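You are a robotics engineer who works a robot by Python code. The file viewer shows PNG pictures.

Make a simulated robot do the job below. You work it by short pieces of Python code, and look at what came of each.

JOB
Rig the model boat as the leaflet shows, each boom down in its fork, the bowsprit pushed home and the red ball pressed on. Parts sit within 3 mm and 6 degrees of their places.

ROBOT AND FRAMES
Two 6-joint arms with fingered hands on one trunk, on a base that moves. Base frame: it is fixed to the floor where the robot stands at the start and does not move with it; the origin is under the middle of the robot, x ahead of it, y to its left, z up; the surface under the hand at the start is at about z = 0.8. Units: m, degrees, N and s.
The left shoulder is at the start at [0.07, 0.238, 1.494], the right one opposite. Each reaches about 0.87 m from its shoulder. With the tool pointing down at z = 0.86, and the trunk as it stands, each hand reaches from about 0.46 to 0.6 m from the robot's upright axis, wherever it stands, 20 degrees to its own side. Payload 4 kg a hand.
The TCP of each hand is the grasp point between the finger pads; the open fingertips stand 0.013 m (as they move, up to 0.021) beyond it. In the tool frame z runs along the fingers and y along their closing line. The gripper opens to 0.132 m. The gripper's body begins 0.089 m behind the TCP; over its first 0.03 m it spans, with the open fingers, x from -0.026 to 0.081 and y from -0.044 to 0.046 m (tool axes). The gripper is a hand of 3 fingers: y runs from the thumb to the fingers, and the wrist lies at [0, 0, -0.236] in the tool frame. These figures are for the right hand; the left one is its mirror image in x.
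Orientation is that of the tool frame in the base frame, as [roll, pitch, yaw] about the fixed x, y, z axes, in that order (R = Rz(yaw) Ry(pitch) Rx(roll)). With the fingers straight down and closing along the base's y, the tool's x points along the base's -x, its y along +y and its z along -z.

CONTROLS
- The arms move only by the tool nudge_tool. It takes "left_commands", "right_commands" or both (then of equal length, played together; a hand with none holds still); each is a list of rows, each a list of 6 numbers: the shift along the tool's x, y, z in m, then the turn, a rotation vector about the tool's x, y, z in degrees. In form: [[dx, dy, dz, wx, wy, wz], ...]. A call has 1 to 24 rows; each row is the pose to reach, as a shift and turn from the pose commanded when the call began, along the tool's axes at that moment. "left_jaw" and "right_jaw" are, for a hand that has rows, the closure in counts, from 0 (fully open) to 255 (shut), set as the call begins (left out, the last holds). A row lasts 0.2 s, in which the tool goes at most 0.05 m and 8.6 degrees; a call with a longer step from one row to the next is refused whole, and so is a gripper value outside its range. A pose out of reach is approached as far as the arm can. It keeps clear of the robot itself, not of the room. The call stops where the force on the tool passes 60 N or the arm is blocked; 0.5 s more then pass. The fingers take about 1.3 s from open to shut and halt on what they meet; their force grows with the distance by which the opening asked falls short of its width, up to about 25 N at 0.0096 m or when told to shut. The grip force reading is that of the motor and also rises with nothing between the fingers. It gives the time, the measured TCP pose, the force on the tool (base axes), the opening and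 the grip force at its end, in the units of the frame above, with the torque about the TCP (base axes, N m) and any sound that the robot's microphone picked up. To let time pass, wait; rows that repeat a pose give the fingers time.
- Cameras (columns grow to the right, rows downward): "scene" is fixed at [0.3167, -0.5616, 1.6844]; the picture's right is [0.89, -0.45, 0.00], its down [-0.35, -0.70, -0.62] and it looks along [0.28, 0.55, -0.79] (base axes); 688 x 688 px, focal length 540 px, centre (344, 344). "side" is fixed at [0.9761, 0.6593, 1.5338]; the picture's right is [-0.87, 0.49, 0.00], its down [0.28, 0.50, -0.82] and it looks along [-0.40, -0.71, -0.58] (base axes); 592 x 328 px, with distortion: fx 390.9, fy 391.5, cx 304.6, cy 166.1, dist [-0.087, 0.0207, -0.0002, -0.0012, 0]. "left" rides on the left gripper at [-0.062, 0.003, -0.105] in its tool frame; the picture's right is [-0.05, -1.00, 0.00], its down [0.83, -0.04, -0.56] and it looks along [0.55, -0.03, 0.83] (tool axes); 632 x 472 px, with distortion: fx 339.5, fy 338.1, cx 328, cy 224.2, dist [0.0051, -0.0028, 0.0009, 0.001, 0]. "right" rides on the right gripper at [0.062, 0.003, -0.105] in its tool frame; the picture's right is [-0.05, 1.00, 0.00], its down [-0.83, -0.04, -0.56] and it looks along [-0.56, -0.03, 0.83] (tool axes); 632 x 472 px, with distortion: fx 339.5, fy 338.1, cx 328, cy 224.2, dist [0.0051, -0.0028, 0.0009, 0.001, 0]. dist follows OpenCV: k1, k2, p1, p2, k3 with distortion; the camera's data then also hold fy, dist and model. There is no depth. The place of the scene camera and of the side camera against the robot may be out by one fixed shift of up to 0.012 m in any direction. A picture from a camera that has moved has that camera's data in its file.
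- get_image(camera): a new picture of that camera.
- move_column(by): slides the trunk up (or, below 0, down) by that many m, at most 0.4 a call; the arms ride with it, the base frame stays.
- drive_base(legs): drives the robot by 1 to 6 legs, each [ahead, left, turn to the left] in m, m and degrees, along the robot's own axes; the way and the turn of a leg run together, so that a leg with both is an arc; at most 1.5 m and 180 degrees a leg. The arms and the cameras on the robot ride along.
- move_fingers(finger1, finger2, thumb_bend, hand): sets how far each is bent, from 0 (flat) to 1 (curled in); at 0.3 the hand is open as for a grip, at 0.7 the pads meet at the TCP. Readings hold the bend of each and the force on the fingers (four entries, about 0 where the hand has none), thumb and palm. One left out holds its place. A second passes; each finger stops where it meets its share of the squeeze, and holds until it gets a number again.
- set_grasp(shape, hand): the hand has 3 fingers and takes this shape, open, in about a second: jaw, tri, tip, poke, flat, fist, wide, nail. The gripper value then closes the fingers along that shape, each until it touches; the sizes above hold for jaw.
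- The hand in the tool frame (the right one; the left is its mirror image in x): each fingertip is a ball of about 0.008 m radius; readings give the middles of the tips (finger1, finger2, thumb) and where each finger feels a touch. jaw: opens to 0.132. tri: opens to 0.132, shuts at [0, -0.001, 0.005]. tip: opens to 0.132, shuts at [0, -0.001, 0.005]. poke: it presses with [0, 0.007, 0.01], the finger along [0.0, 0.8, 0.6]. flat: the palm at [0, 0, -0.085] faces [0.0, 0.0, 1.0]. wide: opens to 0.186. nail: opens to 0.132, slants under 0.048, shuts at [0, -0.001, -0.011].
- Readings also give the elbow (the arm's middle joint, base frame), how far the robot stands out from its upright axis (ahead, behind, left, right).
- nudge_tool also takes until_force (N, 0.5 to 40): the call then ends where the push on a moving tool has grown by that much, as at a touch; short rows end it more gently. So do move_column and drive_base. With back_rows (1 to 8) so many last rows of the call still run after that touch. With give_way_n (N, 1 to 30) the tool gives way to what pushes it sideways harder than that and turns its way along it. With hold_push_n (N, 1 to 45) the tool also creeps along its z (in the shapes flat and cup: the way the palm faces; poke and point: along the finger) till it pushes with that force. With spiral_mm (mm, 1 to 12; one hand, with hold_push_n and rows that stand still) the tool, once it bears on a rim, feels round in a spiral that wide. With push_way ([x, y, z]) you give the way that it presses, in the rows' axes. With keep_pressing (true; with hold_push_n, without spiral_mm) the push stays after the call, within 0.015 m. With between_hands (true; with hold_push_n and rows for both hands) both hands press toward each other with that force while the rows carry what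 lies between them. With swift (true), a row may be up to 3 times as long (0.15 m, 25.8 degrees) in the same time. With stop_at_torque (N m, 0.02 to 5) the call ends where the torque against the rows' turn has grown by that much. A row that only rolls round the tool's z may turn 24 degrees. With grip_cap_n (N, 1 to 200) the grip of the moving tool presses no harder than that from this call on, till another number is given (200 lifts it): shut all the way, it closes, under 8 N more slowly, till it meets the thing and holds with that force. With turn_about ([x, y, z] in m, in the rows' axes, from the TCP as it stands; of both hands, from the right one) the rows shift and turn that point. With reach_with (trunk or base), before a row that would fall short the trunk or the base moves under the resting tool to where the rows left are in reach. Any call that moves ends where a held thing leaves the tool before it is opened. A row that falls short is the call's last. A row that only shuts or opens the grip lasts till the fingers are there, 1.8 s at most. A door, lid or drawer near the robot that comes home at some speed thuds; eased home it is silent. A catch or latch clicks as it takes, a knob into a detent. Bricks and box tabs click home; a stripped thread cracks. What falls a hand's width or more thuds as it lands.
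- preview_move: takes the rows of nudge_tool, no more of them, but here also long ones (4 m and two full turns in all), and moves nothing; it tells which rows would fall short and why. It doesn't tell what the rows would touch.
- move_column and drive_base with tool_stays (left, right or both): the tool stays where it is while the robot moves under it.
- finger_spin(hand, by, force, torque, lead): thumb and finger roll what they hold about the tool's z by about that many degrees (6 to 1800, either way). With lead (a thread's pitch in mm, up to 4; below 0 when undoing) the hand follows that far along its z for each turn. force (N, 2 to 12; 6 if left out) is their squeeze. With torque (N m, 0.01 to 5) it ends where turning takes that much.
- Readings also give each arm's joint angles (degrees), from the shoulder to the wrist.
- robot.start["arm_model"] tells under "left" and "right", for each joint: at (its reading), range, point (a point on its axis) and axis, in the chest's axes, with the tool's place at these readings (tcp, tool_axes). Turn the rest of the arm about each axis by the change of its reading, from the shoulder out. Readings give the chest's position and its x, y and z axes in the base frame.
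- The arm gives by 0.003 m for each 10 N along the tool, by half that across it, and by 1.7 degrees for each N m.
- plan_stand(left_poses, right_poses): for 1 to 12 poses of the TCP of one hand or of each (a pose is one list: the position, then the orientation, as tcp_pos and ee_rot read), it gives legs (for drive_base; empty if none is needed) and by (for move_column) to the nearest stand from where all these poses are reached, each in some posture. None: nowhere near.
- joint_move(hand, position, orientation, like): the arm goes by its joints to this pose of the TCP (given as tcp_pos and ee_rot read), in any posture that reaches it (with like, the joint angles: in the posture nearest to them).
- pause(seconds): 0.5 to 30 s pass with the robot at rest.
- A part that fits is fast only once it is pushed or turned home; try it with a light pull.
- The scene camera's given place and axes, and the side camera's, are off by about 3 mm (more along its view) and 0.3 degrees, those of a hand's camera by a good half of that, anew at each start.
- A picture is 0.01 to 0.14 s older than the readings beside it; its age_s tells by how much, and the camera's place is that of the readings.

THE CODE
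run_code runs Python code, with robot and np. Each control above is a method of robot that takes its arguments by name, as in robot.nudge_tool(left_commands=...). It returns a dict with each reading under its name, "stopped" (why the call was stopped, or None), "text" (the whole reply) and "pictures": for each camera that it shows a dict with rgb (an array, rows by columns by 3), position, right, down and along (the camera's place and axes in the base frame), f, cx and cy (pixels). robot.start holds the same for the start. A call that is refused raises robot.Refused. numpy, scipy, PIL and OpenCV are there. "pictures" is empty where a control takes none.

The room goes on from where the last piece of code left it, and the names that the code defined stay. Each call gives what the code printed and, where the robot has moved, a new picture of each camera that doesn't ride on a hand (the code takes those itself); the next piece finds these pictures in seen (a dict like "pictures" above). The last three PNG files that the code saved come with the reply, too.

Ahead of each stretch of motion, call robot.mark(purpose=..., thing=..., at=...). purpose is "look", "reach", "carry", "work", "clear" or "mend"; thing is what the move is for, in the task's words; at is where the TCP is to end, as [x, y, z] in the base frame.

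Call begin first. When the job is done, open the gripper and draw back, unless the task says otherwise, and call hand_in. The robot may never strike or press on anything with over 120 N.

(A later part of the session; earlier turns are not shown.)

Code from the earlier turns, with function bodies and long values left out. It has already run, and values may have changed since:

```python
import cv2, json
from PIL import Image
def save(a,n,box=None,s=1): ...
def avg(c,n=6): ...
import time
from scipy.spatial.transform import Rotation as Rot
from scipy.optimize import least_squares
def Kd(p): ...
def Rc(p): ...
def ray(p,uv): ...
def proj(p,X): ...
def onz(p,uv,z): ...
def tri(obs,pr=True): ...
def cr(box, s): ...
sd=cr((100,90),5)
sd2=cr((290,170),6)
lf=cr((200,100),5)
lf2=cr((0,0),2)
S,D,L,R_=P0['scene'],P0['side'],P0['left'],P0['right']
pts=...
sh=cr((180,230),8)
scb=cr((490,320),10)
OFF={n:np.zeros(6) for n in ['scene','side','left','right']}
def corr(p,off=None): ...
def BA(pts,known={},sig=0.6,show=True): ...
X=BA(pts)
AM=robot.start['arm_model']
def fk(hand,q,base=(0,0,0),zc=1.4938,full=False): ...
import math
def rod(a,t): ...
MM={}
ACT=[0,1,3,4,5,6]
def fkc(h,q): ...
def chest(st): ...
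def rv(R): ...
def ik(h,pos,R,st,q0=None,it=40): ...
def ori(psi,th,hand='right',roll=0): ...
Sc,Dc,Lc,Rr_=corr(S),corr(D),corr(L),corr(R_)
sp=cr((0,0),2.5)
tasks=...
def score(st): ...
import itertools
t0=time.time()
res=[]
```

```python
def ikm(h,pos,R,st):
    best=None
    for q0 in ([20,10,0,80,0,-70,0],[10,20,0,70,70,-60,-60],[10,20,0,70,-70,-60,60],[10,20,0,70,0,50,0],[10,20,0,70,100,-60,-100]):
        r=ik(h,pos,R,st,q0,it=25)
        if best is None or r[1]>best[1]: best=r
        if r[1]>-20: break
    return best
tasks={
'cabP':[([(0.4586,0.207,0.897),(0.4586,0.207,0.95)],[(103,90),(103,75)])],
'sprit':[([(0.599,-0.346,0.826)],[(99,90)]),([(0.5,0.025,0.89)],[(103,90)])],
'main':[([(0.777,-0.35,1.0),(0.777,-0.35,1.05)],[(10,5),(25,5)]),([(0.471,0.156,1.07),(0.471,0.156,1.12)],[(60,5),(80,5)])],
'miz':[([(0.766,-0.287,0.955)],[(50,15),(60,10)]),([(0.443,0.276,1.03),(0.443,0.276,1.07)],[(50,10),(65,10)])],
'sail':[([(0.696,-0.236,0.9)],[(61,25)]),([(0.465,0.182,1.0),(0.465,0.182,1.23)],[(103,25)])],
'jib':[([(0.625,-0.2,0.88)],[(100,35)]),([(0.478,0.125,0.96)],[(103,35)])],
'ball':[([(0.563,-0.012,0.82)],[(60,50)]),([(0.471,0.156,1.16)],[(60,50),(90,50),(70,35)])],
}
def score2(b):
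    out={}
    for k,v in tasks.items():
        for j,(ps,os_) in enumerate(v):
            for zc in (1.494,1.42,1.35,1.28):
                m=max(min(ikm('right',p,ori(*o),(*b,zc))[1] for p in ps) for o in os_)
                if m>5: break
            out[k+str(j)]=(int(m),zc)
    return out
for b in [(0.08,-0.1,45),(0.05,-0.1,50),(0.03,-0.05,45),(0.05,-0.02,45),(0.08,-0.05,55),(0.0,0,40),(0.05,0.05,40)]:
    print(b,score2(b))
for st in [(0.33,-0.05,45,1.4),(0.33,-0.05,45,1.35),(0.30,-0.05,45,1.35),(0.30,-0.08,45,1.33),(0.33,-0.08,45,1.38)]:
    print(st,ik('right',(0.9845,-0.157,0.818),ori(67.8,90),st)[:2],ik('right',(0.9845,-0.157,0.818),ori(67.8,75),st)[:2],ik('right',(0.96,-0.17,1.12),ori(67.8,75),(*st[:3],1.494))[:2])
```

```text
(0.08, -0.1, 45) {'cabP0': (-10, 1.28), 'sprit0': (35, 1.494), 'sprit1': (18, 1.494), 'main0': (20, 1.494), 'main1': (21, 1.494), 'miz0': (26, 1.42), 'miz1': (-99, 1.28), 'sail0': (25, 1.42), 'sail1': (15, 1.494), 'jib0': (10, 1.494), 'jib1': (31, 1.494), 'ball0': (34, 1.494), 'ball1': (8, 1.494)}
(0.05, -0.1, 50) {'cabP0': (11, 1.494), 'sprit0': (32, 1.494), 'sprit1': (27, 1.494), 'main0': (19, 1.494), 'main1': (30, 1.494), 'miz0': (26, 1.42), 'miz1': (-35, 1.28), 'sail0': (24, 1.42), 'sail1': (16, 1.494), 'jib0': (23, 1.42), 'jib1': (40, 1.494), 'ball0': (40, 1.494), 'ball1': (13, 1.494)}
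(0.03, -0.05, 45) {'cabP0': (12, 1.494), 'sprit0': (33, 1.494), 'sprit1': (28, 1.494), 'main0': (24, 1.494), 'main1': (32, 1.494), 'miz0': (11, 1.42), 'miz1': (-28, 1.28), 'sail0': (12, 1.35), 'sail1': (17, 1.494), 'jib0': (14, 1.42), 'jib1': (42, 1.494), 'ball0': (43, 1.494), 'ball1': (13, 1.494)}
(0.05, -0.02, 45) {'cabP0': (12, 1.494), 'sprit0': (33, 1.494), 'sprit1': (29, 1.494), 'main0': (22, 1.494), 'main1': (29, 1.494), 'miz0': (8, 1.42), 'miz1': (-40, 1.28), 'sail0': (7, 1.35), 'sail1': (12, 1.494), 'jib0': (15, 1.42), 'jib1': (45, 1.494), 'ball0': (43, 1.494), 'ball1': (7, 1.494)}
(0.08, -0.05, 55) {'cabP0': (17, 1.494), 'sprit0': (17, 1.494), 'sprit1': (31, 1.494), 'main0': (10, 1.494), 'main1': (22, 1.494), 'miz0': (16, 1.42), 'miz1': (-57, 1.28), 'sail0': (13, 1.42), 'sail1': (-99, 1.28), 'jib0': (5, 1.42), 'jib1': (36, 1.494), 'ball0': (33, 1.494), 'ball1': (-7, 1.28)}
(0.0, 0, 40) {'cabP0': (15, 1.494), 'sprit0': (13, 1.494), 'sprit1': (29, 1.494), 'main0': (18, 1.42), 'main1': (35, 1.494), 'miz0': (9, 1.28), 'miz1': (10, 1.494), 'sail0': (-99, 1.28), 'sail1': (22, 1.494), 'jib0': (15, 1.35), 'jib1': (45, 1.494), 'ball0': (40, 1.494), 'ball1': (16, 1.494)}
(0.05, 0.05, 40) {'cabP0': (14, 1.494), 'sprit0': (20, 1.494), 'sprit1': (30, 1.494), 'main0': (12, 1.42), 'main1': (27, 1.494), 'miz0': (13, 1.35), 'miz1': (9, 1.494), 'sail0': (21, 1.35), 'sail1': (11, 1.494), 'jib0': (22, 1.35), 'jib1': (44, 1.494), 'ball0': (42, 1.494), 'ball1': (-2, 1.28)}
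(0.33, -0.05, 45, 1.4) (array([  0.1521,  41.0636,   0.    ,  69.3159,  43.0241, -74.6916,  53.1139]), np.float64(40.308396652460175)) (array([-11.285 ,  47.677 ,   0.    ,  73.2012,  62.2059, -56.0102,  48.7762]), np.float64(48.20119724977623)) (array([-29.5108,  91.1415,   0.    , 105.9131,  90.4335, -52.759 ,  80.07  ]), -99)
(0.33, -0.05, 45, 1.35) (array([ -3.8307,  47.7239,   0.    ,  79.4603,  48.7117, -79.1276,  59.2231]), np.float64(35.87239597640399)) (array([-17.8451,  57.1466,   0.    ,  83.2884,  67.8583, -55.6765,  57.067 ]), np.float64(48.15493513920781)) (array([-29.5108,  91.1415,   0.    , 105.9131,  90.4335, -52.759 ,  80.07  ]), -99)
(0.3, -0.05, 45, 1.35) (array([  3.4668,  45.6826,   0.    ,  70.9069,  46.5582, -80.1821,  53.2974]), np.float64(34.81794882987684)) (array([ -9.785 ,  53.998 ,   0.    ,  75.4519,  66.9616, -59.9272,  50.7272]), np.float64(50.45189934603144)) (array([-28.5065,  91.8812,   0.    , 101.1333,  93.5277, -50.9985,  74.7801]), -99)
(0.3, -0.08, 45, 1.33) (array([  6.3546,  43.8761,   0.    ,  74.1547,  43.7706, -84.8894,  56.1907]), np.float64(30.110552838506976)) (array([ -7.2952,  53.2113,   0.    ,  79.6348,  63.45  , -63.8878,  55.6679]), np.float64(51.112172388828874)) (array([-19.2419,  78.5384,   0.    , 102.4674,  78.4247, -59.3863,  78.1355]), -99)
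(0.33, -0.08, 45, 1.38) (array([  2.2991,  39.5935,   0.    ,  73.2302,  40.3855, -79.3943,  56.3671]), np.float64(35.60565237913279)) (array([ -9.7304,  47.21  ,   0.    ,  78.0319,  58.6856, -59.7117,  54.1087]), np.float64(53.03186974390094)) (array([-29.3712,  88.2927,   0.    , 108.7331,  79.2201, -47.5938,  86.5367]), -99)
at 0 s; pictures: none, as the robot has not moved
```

```python
for st in [(0.28,-0.08,35),(0.30,-0.07,40),(0.28,-0.08,40),(0.26,-0.1,40),(0.28,-0.1,45)]:
    for zc in (1.37,1.33):
        print(st,zc,ikm('right',(0.9845,-0.157,0.818),ori(67.8,90),(*st,zc))[:2])
    print('   pre',ikm('right',(0.965,-0.165,1.10),ori(67.8,90),(*st,1.494))[:2])
    o,Rch=chest((*st,1.494)); print('   left tcp', o+Rch@np.array([0.575,0.223,-0.369]))
ST={'r':robot.start}
def upd(r):
    if 'right_tcp_pos' in r: ST['r']=r
    return r
def pose(h,r=None):
    r=r or ST['r']; return np.array(r[h+'_tcp_pos'],float),Rot.from_euler('xyz',r[h+'_ee_rot'],degrees=True).as_matrix()
def stand(r=None):
    r=r or ST['r']; b=r['robot x, y, heading']; return (b[0],b[1],b[2],r['chest position'][2])
def show(r,hands=('right',)):
    print('t',r['time_s'],'stopped:',r['stopped'],'base',r['robot x, y, heading'],'chest z',r['chest position'][2])
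    for h in hands:
        print(' ',h,r[h+'_tcp_pos'],r[h+'_ee_rot'],'F',r[h+'_ft_force'],'M',r[h+'_moment'],'w',r[h+'_width'],'g',r[h+'_finger_force'],'q',r[h+'_joint angles'])
from scipy.spatial.transform import Slerp
from scipy.ndimage import gaussian_filter1d
def path(p0,R0,wps,v=0.042,w=7.5,blend=0.015,n=None):
    # dense polyline -> rounded corners -> eased timing; returns list of (p,R)
    Ps=[np.array(p0,float)]+[np.array(a[0],float) for a in wps]; Rs=[R0]+[a[1] for a in wps]
    d=[max(np.linalg.norm(Ps[i+1]-Ps[i])/v,np.degrees(np.linalg.norm(rv(Rs[i].T@Rs[i+1])))/w,1e-4) for i in range(len(wps))]
    s=np.r_[0,np.cumsum(d)]; T=s[-1]
    u=np.linspace(0,T,600); pp=np.array([np.interp(u,s,[p[k] for p in Ps]) for k in range(3)]).T
    if len(wps)>1 and blend>0:
        sg=blend/v/T*600; pad=min(int(4*sg)+1,599)
        ext=np.r_[2*pp[0]-pp[pad:0:-1],pp,2*pp[-1]-pp[-2:-pad-2:-1]]
        pp=gaussian_filter1d(ext,sg,axis=0,mode='nearest')[pad:pad+600]; pp[0]=Ps[0]; pp[-1]=Ps[-1]
    sl=Slerp(s,Rot.from_matrix(np.array(Rs)))
    N=n or (int(np.ceil(T+1.3)) if T>1.0 else max(1,int(np.ceil(T*2))))
    wt=np.ones(N)
    if N>=3: wt[0]=0.5; wt[-1]=0.35
    if N>=6: wt[-2]=0.8
    uu=np.cumsum(wt)/wt.sum()*T; uu[-1]=T
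    return [(np.array([np.interp(x,u,pp[:,k]) for k in range(3)]),sl(min(x,T)).as_matrix()) for x in uu]
def rows(p0,R0,tr): return [list(map(float,np.r_[R0.T@(p-p0),np.degrees(Rot.from_matrix(R0.T@R).as_rotvec())])) for p,R in tr]
def chk(h,tr,st=None,q=None,v=False):
    st=st or stand(); q=np.array(q if q is not None else ST['r'][h+'_joint angles'],float); ms=[];mj=0
    for p,R in tr:
        q2,m,js=ik(h,p,R,st,q); mj=max(mj,np.abs(q2-q).max()); q=q2; ms.append(round(m))
        if v: print(p,q.round(),round(m),'elbow',js[2],'wrist',js[4])
    print(h,len(tr),'margins',ms,'maxstep',round(mj),'q end',q.round(),'elbow',js[2],'wrist',js[4]); return q
def plan(h,wps,**k):
    p0,R0=pose(h); return path(p0,R0,wps,**k)
def run(h,tr,jaw=None,**k):
    p0,R0=pose(h); a={h+'_commands':rows(p0,R0,tr)}
    if jaw is not None: a[h+'_jaw']=int(jaw)
    r=upd(robot.nudge_tool(**a,**k)); show(r,(h,)); return r
def shift(h,d,n=1,rot=None,jaw=None,hold=0,**k):
    p0,R0=pose(h); rot=np.zeros(3) if rot is None else np.array(rot,float)
    rw=[list(map(float,np.r_[R0.T@np.array(d),R0.T@rot]*(i+1)/n)) for i in range(n)]; rw+= [rw[-1]]*hold
    a={h+'_commands':rw}
    if jaw is not None: a[h+'_jaw']=int(jaw)
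    r=upd(robot.nudge_tool(**a,**k)); show(r,(h,)); return r
def snap(c,n=4):
    p=avg(c,n); p['name']=c; p['rd']=ST['r']; return p
```

```text
(0.28, -0.08, 35) 1.37 (array([ 29.3338,  24.6242,   0.    ,  48.6638,  21.4338, -80.9122,  41.0952]), np.float64(23.66377024747203))
(0.28, -0.08, 35) 1.33 (array([ 27.305 ,  26.7156,   0.    ,  58.4197,  23.4273, -88.4543,  43.7124]), np.float64(26.54572465119695))
   pre (array([  24.0692,   34.8748,    0.    ,   81.8465,   33.1523, -107.2928,   52.3765]), np.float64(7.7071747275863345))
   left tcp [0.6262 0.4359 1.1235]
(0.3, -0.07, 40) 1.37 (array([ 15.7043,  33.244 ,   0.    ,  62.6553,  32.1556, -82.5466,  47.4933]), np.float64(32.45343391135037))
(0.3, -0.07, 40) 1.33 (array([ 14.0766,  36.5295,   0.    ,  70.673 ,  35.2808, -88.3565,  50.8384]), np.float64(26.64349449969292))
   pre (array([   9.3535,   50.4788,    0.    ,   91.6805,   50.631 , -100.4335,   63.5097]), np.float64(14.566517284221717))
   left tcp [0.6    0.4741 1.1235]
(0.28, -0.08, 40) 1.37 (array([ 21.8336,  31.487 ,   0.    ,  54.9176,  29.3634, -81.3036,  44.5438]), np.float64(29.917588734844287))
(0.28, -0.08, 40) 1.33 (array([ 19.8903,  34.3829,   0.    ,  63.7482,  32.098 , -87.7926,  47.7408]), np.float64(27.207435942685606))
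   pre (array([  15.3401,   46.1793,    0.    ,   86.0167,   45.4499, -102.5685,   59.2585]), np.float64(12.43148345014572))
   left tcp [0.58   0.4641 1.1235]
(0.26, -0.1, 40) 1.37 (array([ 29.6105,  28.783 ,   0.    ,  44.9819,  25.1495, -78.8979,  41.9453]), np.float64(19.981933238588617))
(0.26, -0.1, 40) 1.33 (array([ 27.088 ,  31.2498,   0.    ,  55.1953,  27.5442, -86.4722,  44.9947]), np.float64(28.52775922305881))
   pre (array([  22.2953,   40.8303,    0.    ,   79.5724,   38.6206, -104.2574,   55.2013]), np.float64(10.742584021484987))
   left tcp [0.56   0.4441 1.1235]
(0.28, -0.1, 45) 1.37 (array([ 15.9336,  36.376 ,   0.    ,  58.9169,  35.3542, -80.5294,  49.05  ]), np.float64(33.91691799723146))
(0.28, -0.1, 45) 1.33 (array([ 13.7692,  39.9813,   0.    ,  67.3229,  38.738 , -86.1433,  52.7754]), np.float64(28.85671707226372))
   pre (array([  6.9305,  55.5719,   0.    ,  89.0621,  55.418 , -96.3458,  66.4881]), np.float64(18.654220784417248))
   left tcp [0.5314 0.4682 1.1235]
at 0 s; pictures: none, as the robot has not moved
```

```python
def leg(to):
    x,y,h,_=stand(); th=math.radians(to[2]-h); d=rod((0,0,1),math.radians(-h))[:2,:2]@np.array([to[0]-x,to[1]-y])
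    if abs(th)>1e-3:
        V=np.array([[math.sin(th),-(1-math.cos(th))],[1-math.cos(th),math.sin(th)]])/th; d=np.linalg.solve(V,d)
    return [float(d[0]),float(d[1]),float(to[2]-h)]
A=(0.28,-0.09,45)
pc=rod((0,0,1),math.radians(-45))@np.array([0.965-A[0],-0.175-A[1],1.11])
tr=plan('right',[(pc,ori(22.8,90))],w=7.6)
chk('right',tr); print(pc,leg(A))
robot.mark(purpose='reach',thing='cabin',at=[0.9845,-0.157,0.818])
r=run('right',tr,jaw=120)
I={}
I['r1']=snap('right')
r=upd(robot.drive_base(legs=[leg(A)])); show(r,('right','left'))
I['r2']=snap('right'); I['l2']=snap('left')
save(I['r1']['rgb'],'a.png',None,2); save(I['r2']['rgb'],'b.png',None,2); save(I['l2']['rgb'],'c.png',None,2)
```

```text
right 22 margins [11, 9, 8, 7, 7, 7, 6, 7, 7, 8, 9, 10, 11, 12, 14, 15, 17, 18, 20, 21, 22, 22] maxstep 9 q end [  3.  62.   0.  91.  62. -93.  68.] elbow [ 0.1083 -0.5207  1.344 ] wrist [ 0.4243 -0.5445  1.3464]
[ 0.4243 -0.5445  1.11  ] [0.23038509542982724, -0.19357887614383573, 45.1]
t 4.9 stopped: None base [0.0005, -0.0014, -0.1] chest z 1.4939
  right [0.4241, -0.5464, 1.109] [-179.5, -0.1, 22.5] F [0.4, -0.4, -0.5] M [0.01, 0.01, 0.04] w 0.0692 g 0.0 q [2.1, 62.6, 0.0, 90.5, 63.1, -92.3, 67.9]
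t 8.0 stopped: None base [0.2745, -0.0866, 45.6] chest z 1.4934
  right [0.9643, -0.1649, 1.1089] [-179.8, -0.1, 68.2] F [-0.3, -0.5, 0.6] M [0.0, -0.03, -0.01] w 0.0692 g 0.1 q [1.7, 62.9, 0.0, 90.8, 63.1, -91.7, 68.1]
  left [0.5261, 0.4854, 1.1222] [179.9, 0.0, -134.4] F [0.5, -0.5, -0.5] M [0.01, 0.03, -0.03] w 0.1319 g 0.2 q [35.3, -2.0, 0.0, 80.3, -1.8, -115.5, 90.4]
at 8 s; pictures: scene, side, a.png, b.png, c.png
```

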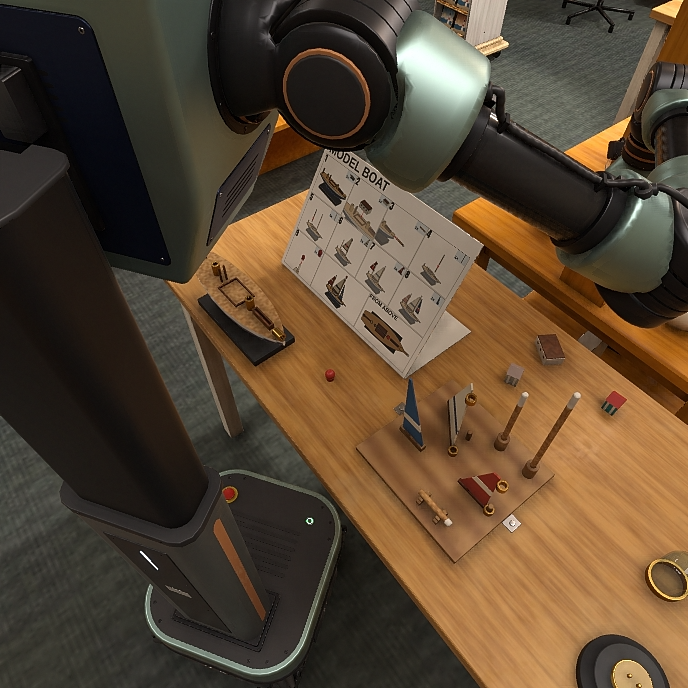

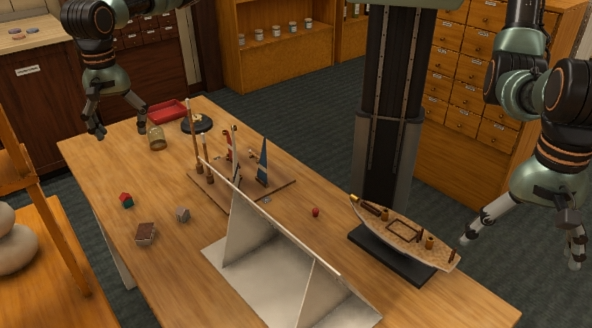

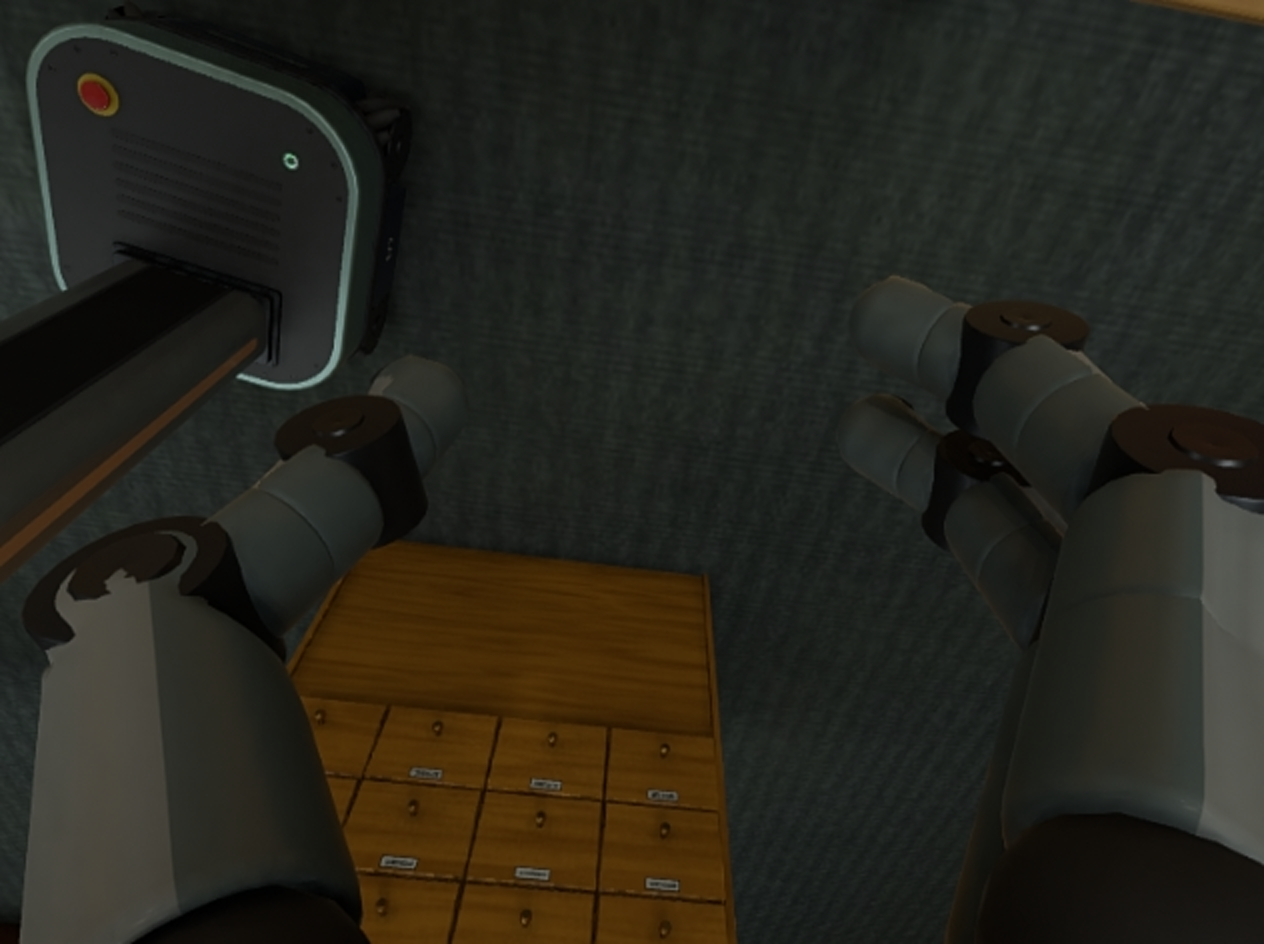

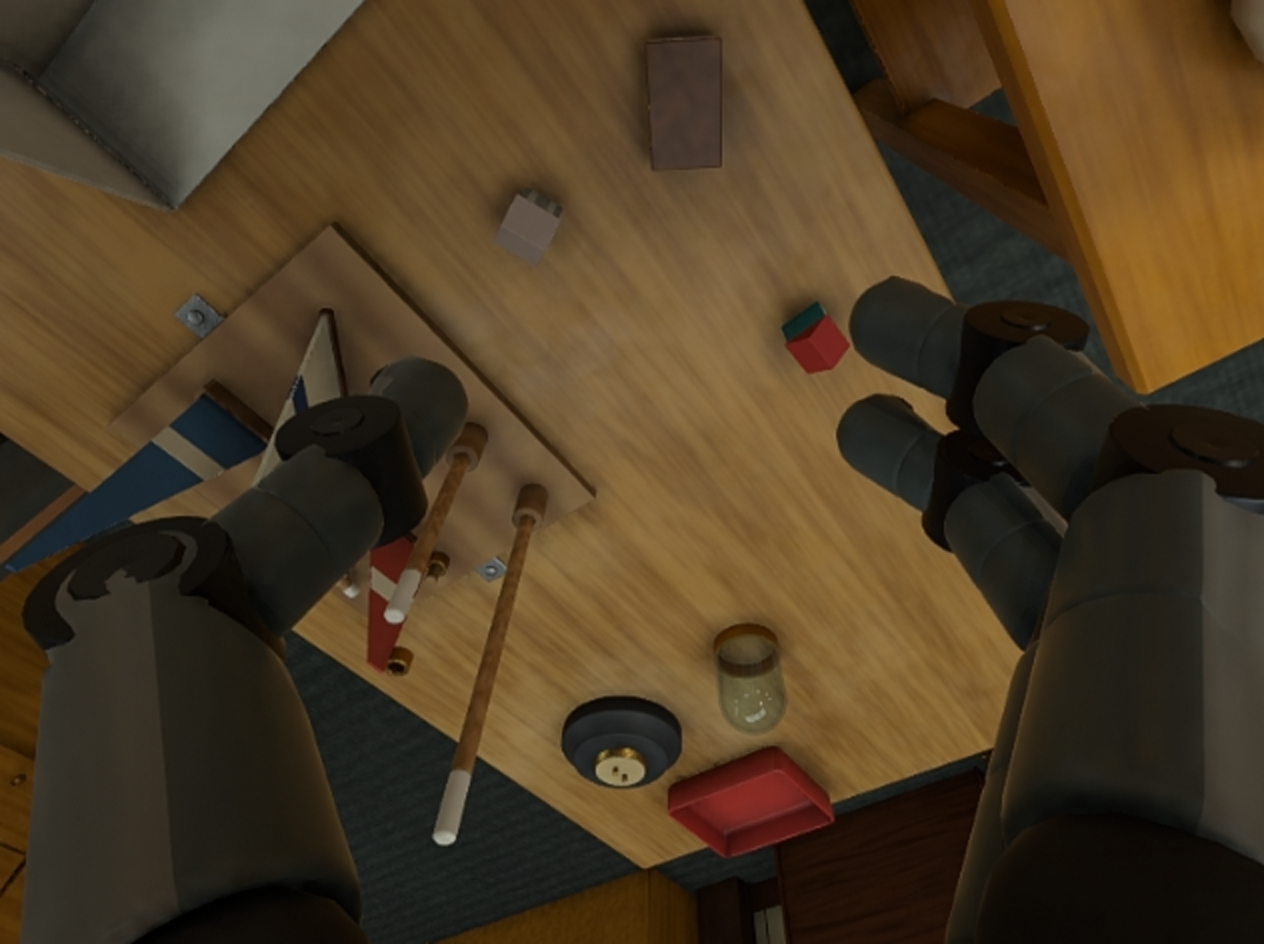

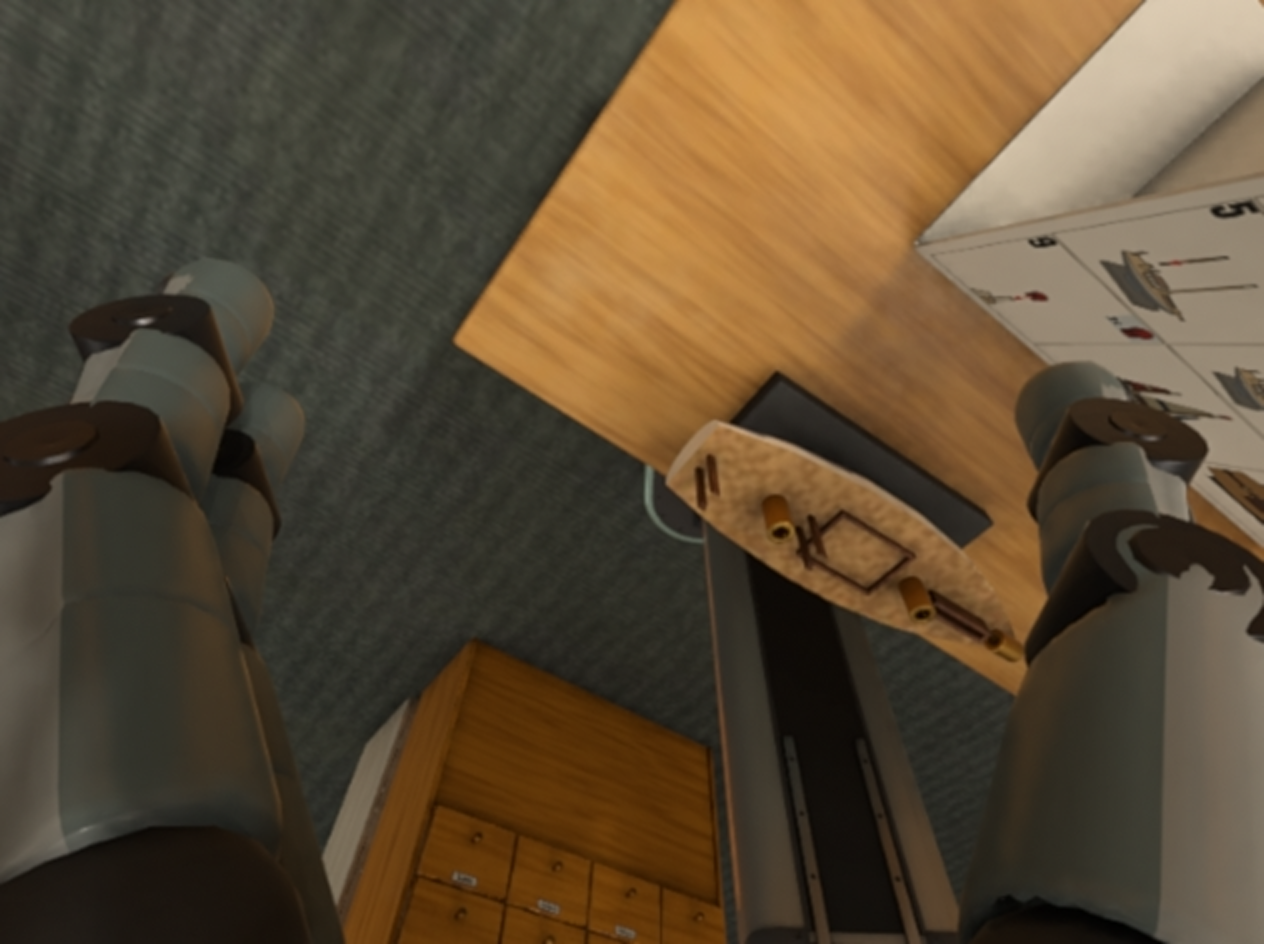

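```python
def view(p,box,s,n,X3=None,gain=1.0,lines=None,grid=False,raw=False):
    q=p if raw else corr(p)
    a=np.clip(p['rgb'].astype(float)*gain,0,255).astype(np.uint8)
    a=np.ascontiguousarray(cv2.resize(a[box[1]:box[3],box[0]:box[2]],None,fx=s,fy=s,interpolation=cv2.INTER_CUBIC))
    T=lambda uv:(np.atleast_2d(uv)-np.array(box[:2])+0.5)*s-0.5
    if X3 is not None:
        for x in X3:
            if (np.array(x)-q['position'])@q['along']<=0: continue
            u=T(proj(q,x))[0]
            if np.abs(u).max()<5000: cv2.circle(a,(int(round(u[0])),int(round(u[1]))),2,(0,255,255),-1)
    if lines is not None:
        for l in lines:
            if ((np.array(l)-q['position'])@q['along']).min()<=0.01: continue
            u=T(proj(q,l)); cv2.polylines(a,[np.round(u*16).astype(np.int32)],False,(0,255,255),1,cv2.LINE_AA,4)
    if n: Image.fromarray(a).save(n)
    return a
view(I['r2'],(60,0,440,440),3,'a.png',list(X.values()),1.6)
view(I['l2'],(310,170,530,350),6,'b.png',list(X.values()),1.1)
I['s2']=snap('scene',8)
view(I['s2'],(190,240,350,390),7,'c.png',list(X.values()),1.1)
```

```text
at 8 s; pictures: a.png, b.png, c.png
```

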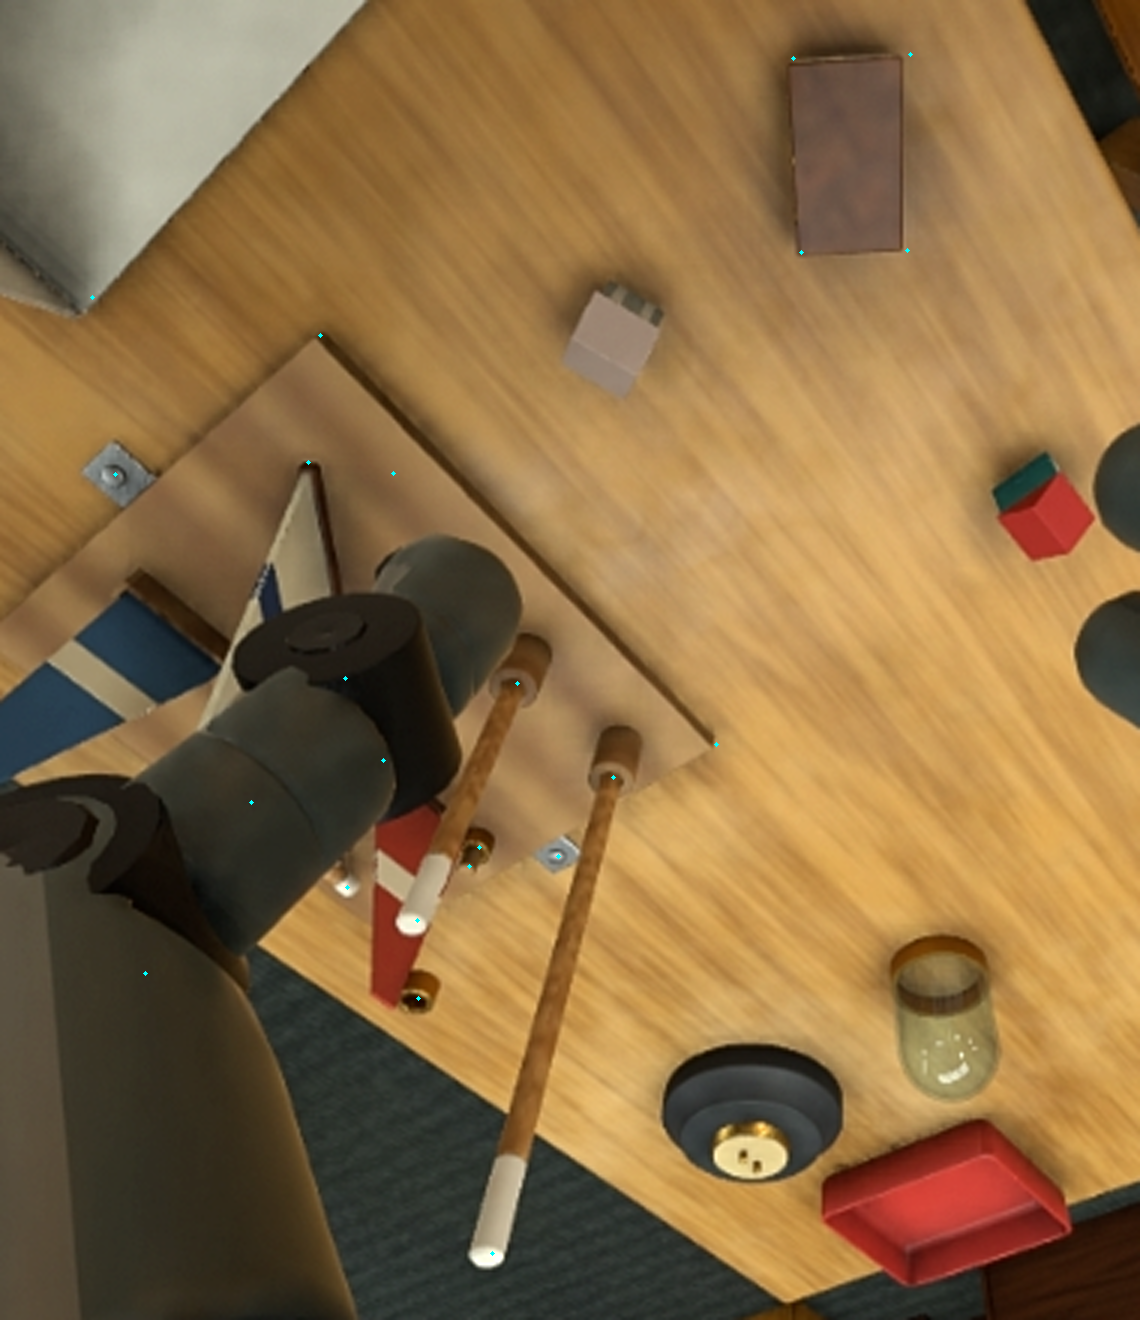

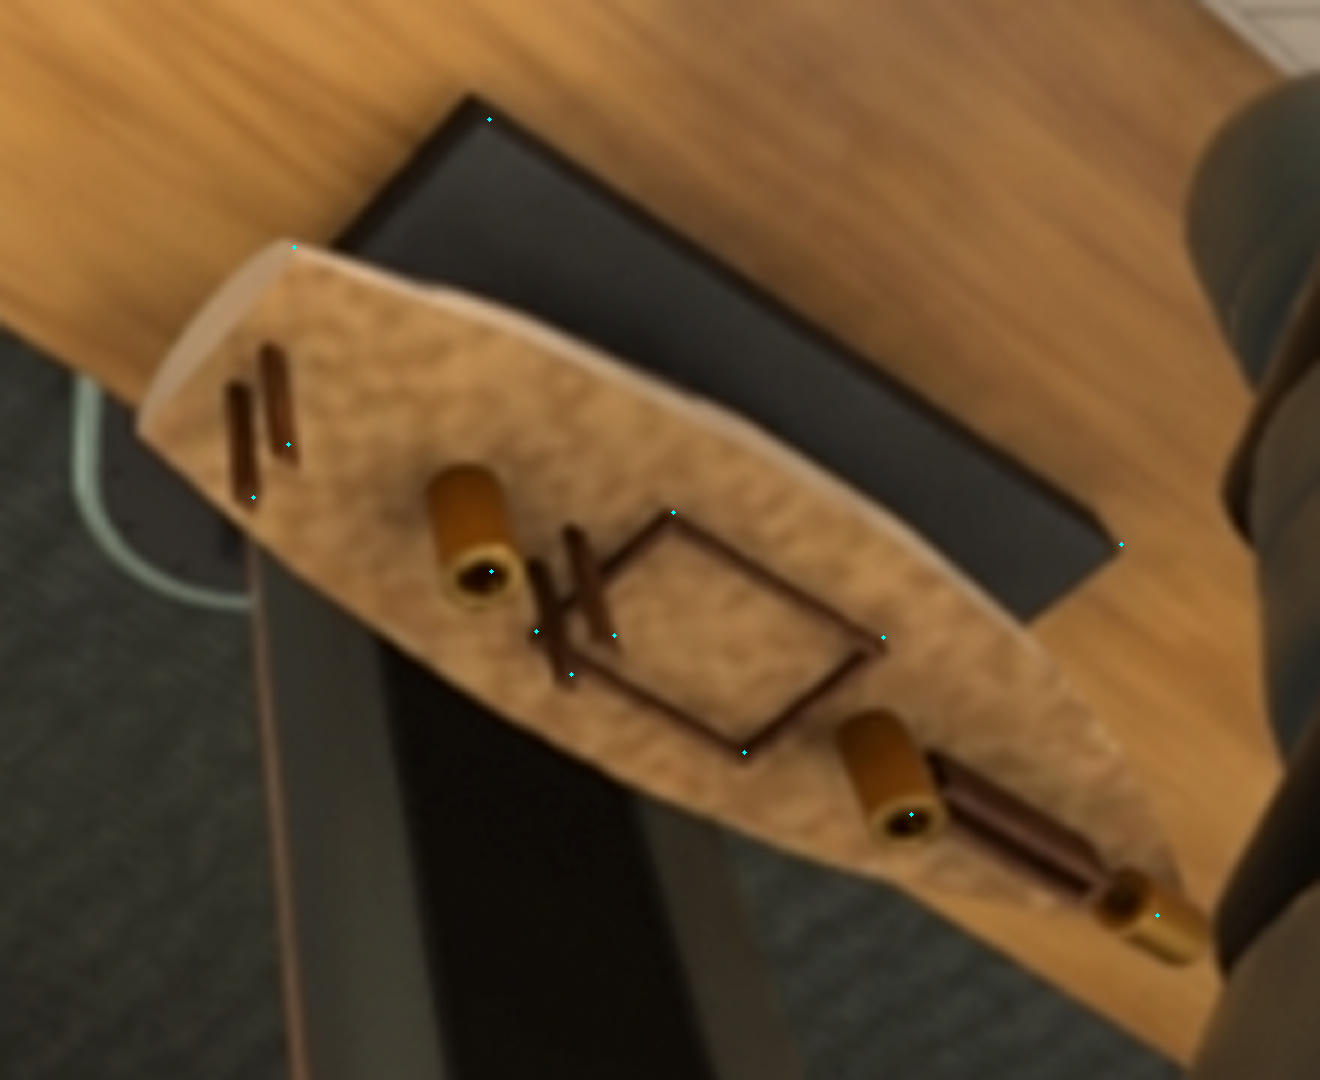

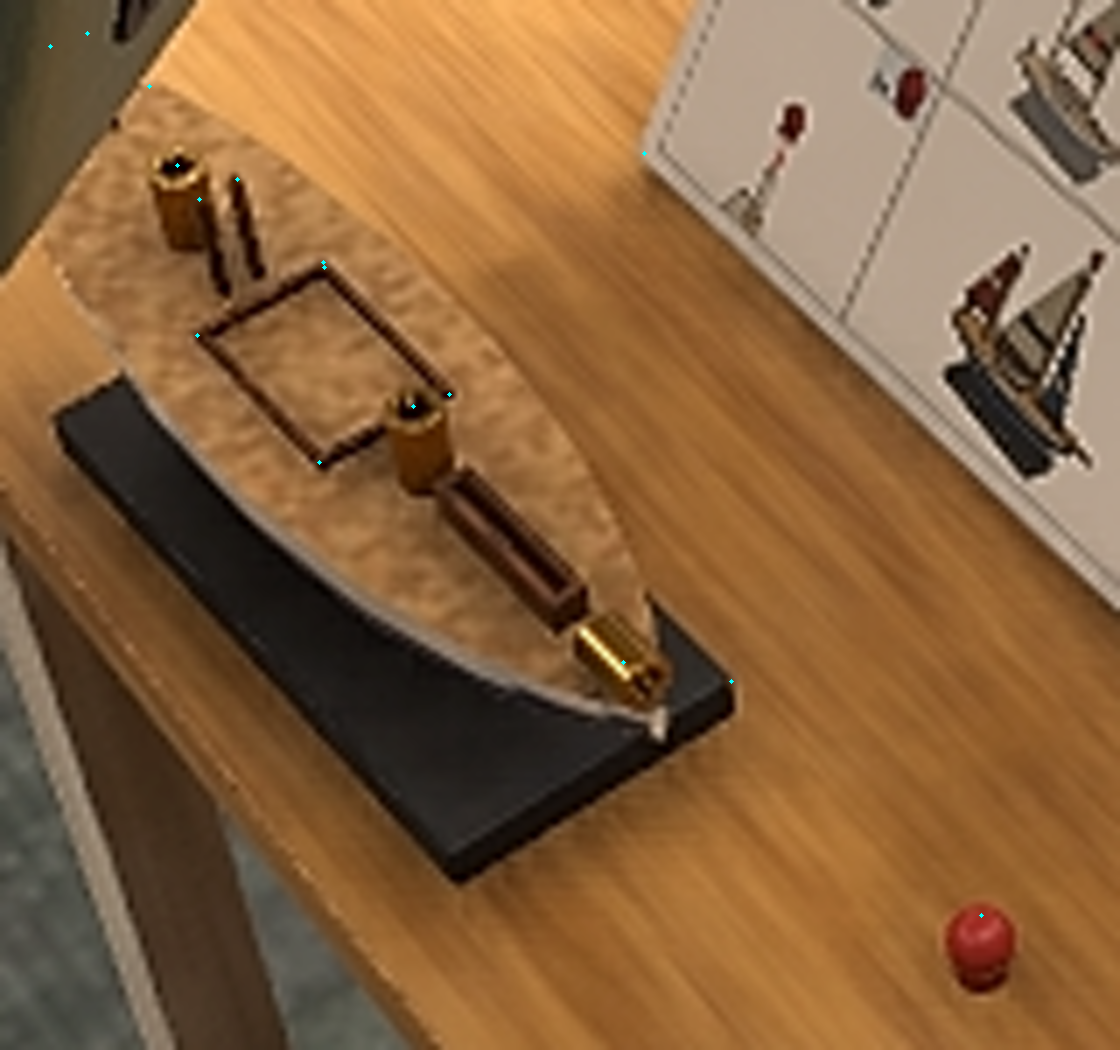

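```python
def add(p,f,d):
    for k,uv in d.items(): pts.setdefault(k,[]).append((p,f(*uv)))
add(I['r2'],cr((60,0),3),{'cab d':(790,60),'cab c':(904,56),'cab b':(904,251),'cab a':(799,254),'board corner far left':(319,337),'screwL':(115,474),'screwR':(558,855),'board corner far right':(713,745),'main top':(487,1254),'miz top':(412,922),'sprit tip':(346,886),'red up ring':(419,1000),'main holder top':(613,776),'miz holder top':(516,683),'main boom end':(309,464)})
add(I['l2'],cr((310,170),6),{'sock miz':(482,576),'sock main':(906,822),'frame2':(672,513),'frame1':(885,644),'frame3':(747,758),'stand1':(1121,548),'forkA1':(288,458),'forkA2':(248,503),'forkM1':(611,645),'forkM2':(569,683),'stern c':(288,245)})
add(I['s2'],cr((190,240),7),{'ball':(981,938),'stand1':(733,685)})
for k in ['leaf BL','stand2','tube']: pts.pop(k,None)
X=BA(pts)
cab=np.mean([X['cab '+k] for k in 'abcd'],0); e=(X['cab d']-X['cab a']+X['cab c']-X['cab b'])/2; e2=(X['cab b']-X['cab a']+X['cab c']-X['cab d'])/2
print(cab,np.linalg.norm(e),np.linalg.norm(e2),np.degrees(np.arctan2(e[1],e[0])),np.degrees(np.arctan2(e2[1],e2[0]))+90)
print(ST['r']['right_fingertips'],ST['r']['right_bend'])
```

```text
scene [-0.6369  6.0691  6.7146] [-0.104   0.1639 -0.0806]
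side [0.2394 5.0551 6.7249] [-0.0908  0.1114  0.0899]
left [1.3642 1.3152 1.5949] [-0.0282 -0.0287  0.0084]
right [0.1053 0.9575 1.3899] [-0.0055 -0.0061 -0.0856]
shift [-0.0011 -0.0012 -0.0075]
board corner near-left [ 0.5362 -0.1738  0.8049] [[-0.1, -0.7], [0.2, 0.3], [-0.4, -0.0]]
board corner far right [ 0.816  -0.373   0.8081] [[-0.2, -0.0], [-0.1, -0.1], [0.1, 0.0]]
board corner far left [ 0.7697 -0.1293  0.8089] [[-0.4, -0.1], [-0.3, 0.1], [-0.3, 0.1], [-0.1, -0.1]]
screwL [ 0.6496 -0.1391  0.8042] [[0.1, -0.4], [0.5, 0.3], [-0.3, -0.0], [-0.1, 0.0]]
screwR [ 0.7017 -0.4075  0.8045] [[0.3, 0.1], [0.7, 0.2], [0.2, 0.0], [-0.1, 0.2]]
main top [ 0.7758 -0.3501  1.0582] [[-0.0, -0.1], [0.3, -0.0], [0.1, 0.0]]
miz top [ 0.7644 -0.2868  0.9782] [[-0.3, -0.1], [0.0, -0.2], [0.2, 0.0]]
main holder top [ 0.777  -0.3501  0.8383] [[0.2, -0.1], [-0.3, -0.5], [0.2, -0.3], [-0.1, 0.1]]
miz holder top [ 0.7653 -0.2861  0.8383] [[0.1, 0.3], [-0.3, -0.8], [0.6, -0.1], [0.0, 0.1]]
jib top [ 0.6216 -0.1841  0.9796] [[-0.1, 0.3], [-0.1, 0.4], [0.0, 0.1]]
sprit tip [ 0.6015 -0.3651  0.825 ] [[-0.1, 0.2], [0.3, 0.1], [0.2, 0.1], [0.2, 0.2]]
sprit heel [ 0.5917 -0.2996  0.8209] [[0.2, -0.4], [-0.1, -0.2]]
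main low ring [ 0.6821 -0.2597  0.8186] [[-0.0, 0.1], [0.0, 0.0]]
main up ring [ 0.6807 -0.2609  0.9902] [[-0.2, 0.0], [-0.5, -0.1]]
red up ring [ 0.6751 -0.376   0.9148] [[0.4, 0.2], [-0.1, -0.1], [-0.4, -0.2]]
red low ring [ 0.6746 -0.3763  0.8158] [[-0.2, 1.0], [0.3, 0.4]]
red peg top [ 0.6748 -0.3747  0.8318] [[-0.0, 0.1], [0.1, 0.1]]
red boom end [ 0.6627 -0.3092  0.8127] [[0.1, -0.4], [-0.2, -0.2]]
main boom end [ 0.733  -0.1688  0.8118] [[0.2, 0.1], [-0.3, 0.0], [-0.2, -0.2]]
ball [ 0.5611 -0.0159  0.8153] [[-0.3, 0.6], [0.1, 0.3], [0.1, -0.1]]
sock main [0.4706 0.1542 0.9094] [[0.2, 0.4], [0.1, 0.6], [0.3, 0.0], [0.2, -0.3]]
sock miz [0.4421 0.2745 0.9091] [[0.2, 0.6], [0.1, 0.2], [-0.3, -0.0], [0.5, -0.1]]
stern c [0.4509 0.3457 0.8775] [[0.5, -0.1], [-0.4, -0.4], [0.3, 1.0], [0.0, 0.6]]
frame1 [0.4876 0.1787 0.8839] [[-0.6, -0.1], [0.2, -0.2], [-0.6, -0.4], [-0.3, -0.1]]
frame2 [0.4726 0.2427 0.8852] [[-0.3, 0.2], [-0.3, 0.1], [0.6, 0.2], [-0.1, 0.5]]
frame3 [0.4453 0.1693 0.8851] [[-0.2, 0.1], [0.4, -0.2], [-0.2, -0.5], [-0.4, 0.0]]
stand1 [0.5348 0.0976 0.8153] [[-0.7, 0.0], [0.1, -0.0], [-0.4, 0.0], [-0.1, -0.3]]
frame4 [0.4299 0.2322 0.8837] [[0.2, 0.1], [-0.1, 0.1]]
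forkA1 [0.4355 0.3313 0.9182] [[-0.1, 0.2], [-0.1, 0.4], [-0.7, -0.6], [0.0, -0.7]]
forkA2 [0.4231 0.3281 0.9197] [[-0.2, -0.1], [0.1, -0.1], [0.3, 0.0], [0.1, -0.0]]
forkM1 [0.4548 0.2511 0.9191] [[0.3, 0.2], [-0.0, 0.2], [0.2, -0.5], [0.1, -0.4]]
forkM2 [0.4424 0.248  0.9192] [[0.1, 0.1], [0.2, -0.4], [0.1, -0.3]]
cab a [ 0.9543 -0.1779  0.8226] [[0.2, -0.0], [0.2, 0.0], [-0.0, -0.0]]
cab b [ 0.9891 -0.1927  0.8236] [[0.3, -0.1], [0.5, 0.2], [0.0, 0.0]]
cab c [ 1.0114 -0.1368  0.8244] [[-0.3, 0.0], [0.1, -0.2], [0.2, -0.0]]
cab d [ 0.977  -0.1221  0.8231] [[-0.1, 0.1], [-0.1, -0.1], [-0.0, -0.0]]
leaf TR [ 0.8339 -0.0513  1.0632] [[-0.0, 0.0], [-0.1, -0.0]]
leaf TL [0.7458 0.3583 1.0648] [[-0.1, -0.0], [-0.1, 0.0]]
leaf BR [ 0.6928 -0.0803  0.7987] [[0.1, 0.3], [0.1, 0.1]]
[ 0.983  -0.1574  0.8234] 0.06021367942781099 0.037589527731663235 68.03731444381812 66.94812305894918
[[0.0112, 0.0422, 0.005], [-0.0121, 0.0417, 0.0051], [0.0003, -0.0439, 0.004]] [0.49, 0.49, 0.49]
at 8 s; pictures: none, as the robot has not moved
```

```python
r=upd(robot.move_column(by=-0.12)); show(r)
tr=plan('right',[((0.983,-0.1574,0.865),ori(67.7,90))]); chk('right',tr)
r=run('right',tr)
I['r3']=snap('right')
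view(I['r3'],(200,40,460,300),4,'a.png',[X['cab '+k] for k in 'abcd'],1.6)
```

```text
t 10.0 stopped: None base [0.2745, -0.0866, 45.6] chest z 1.3741
  right [0.9642, -0.1651, 0.9894] [-179.9, -0.2, 68.2] F [-0.3, -0.5, 0.6] M [-0.02, -0.02, 0.01] w 0.0692 g 0.0 q [1.7, 63.1, 0.0, 90.8, 63.2, -91.7, 68.1]
right 5 margins [22, 23, 26, 29, 30] maxstep 7 q end [ 12.  43.   0.  67.  42. -85.  53.] elbow [ 0.7037 -0.2984  1.1507] wrist [ 0.9832 -0.1573  1.1014]
t 12.1 stopped: None base [0.2745, -0.0866, 45.6] chest z 1.3741
  right [0.9812, -0.1574, 0.8662] [180.0, -0.2, 67.6] F [0.1, 0.2, 0.3] M [-0.01, -0.01, 0.04] w 0.0691 g 0.1 q [9.7, 43.9, 0.0, 70.5, 43.3, -85.1, 54.5]
at 12 s; pictures: scene, side, a.png
```

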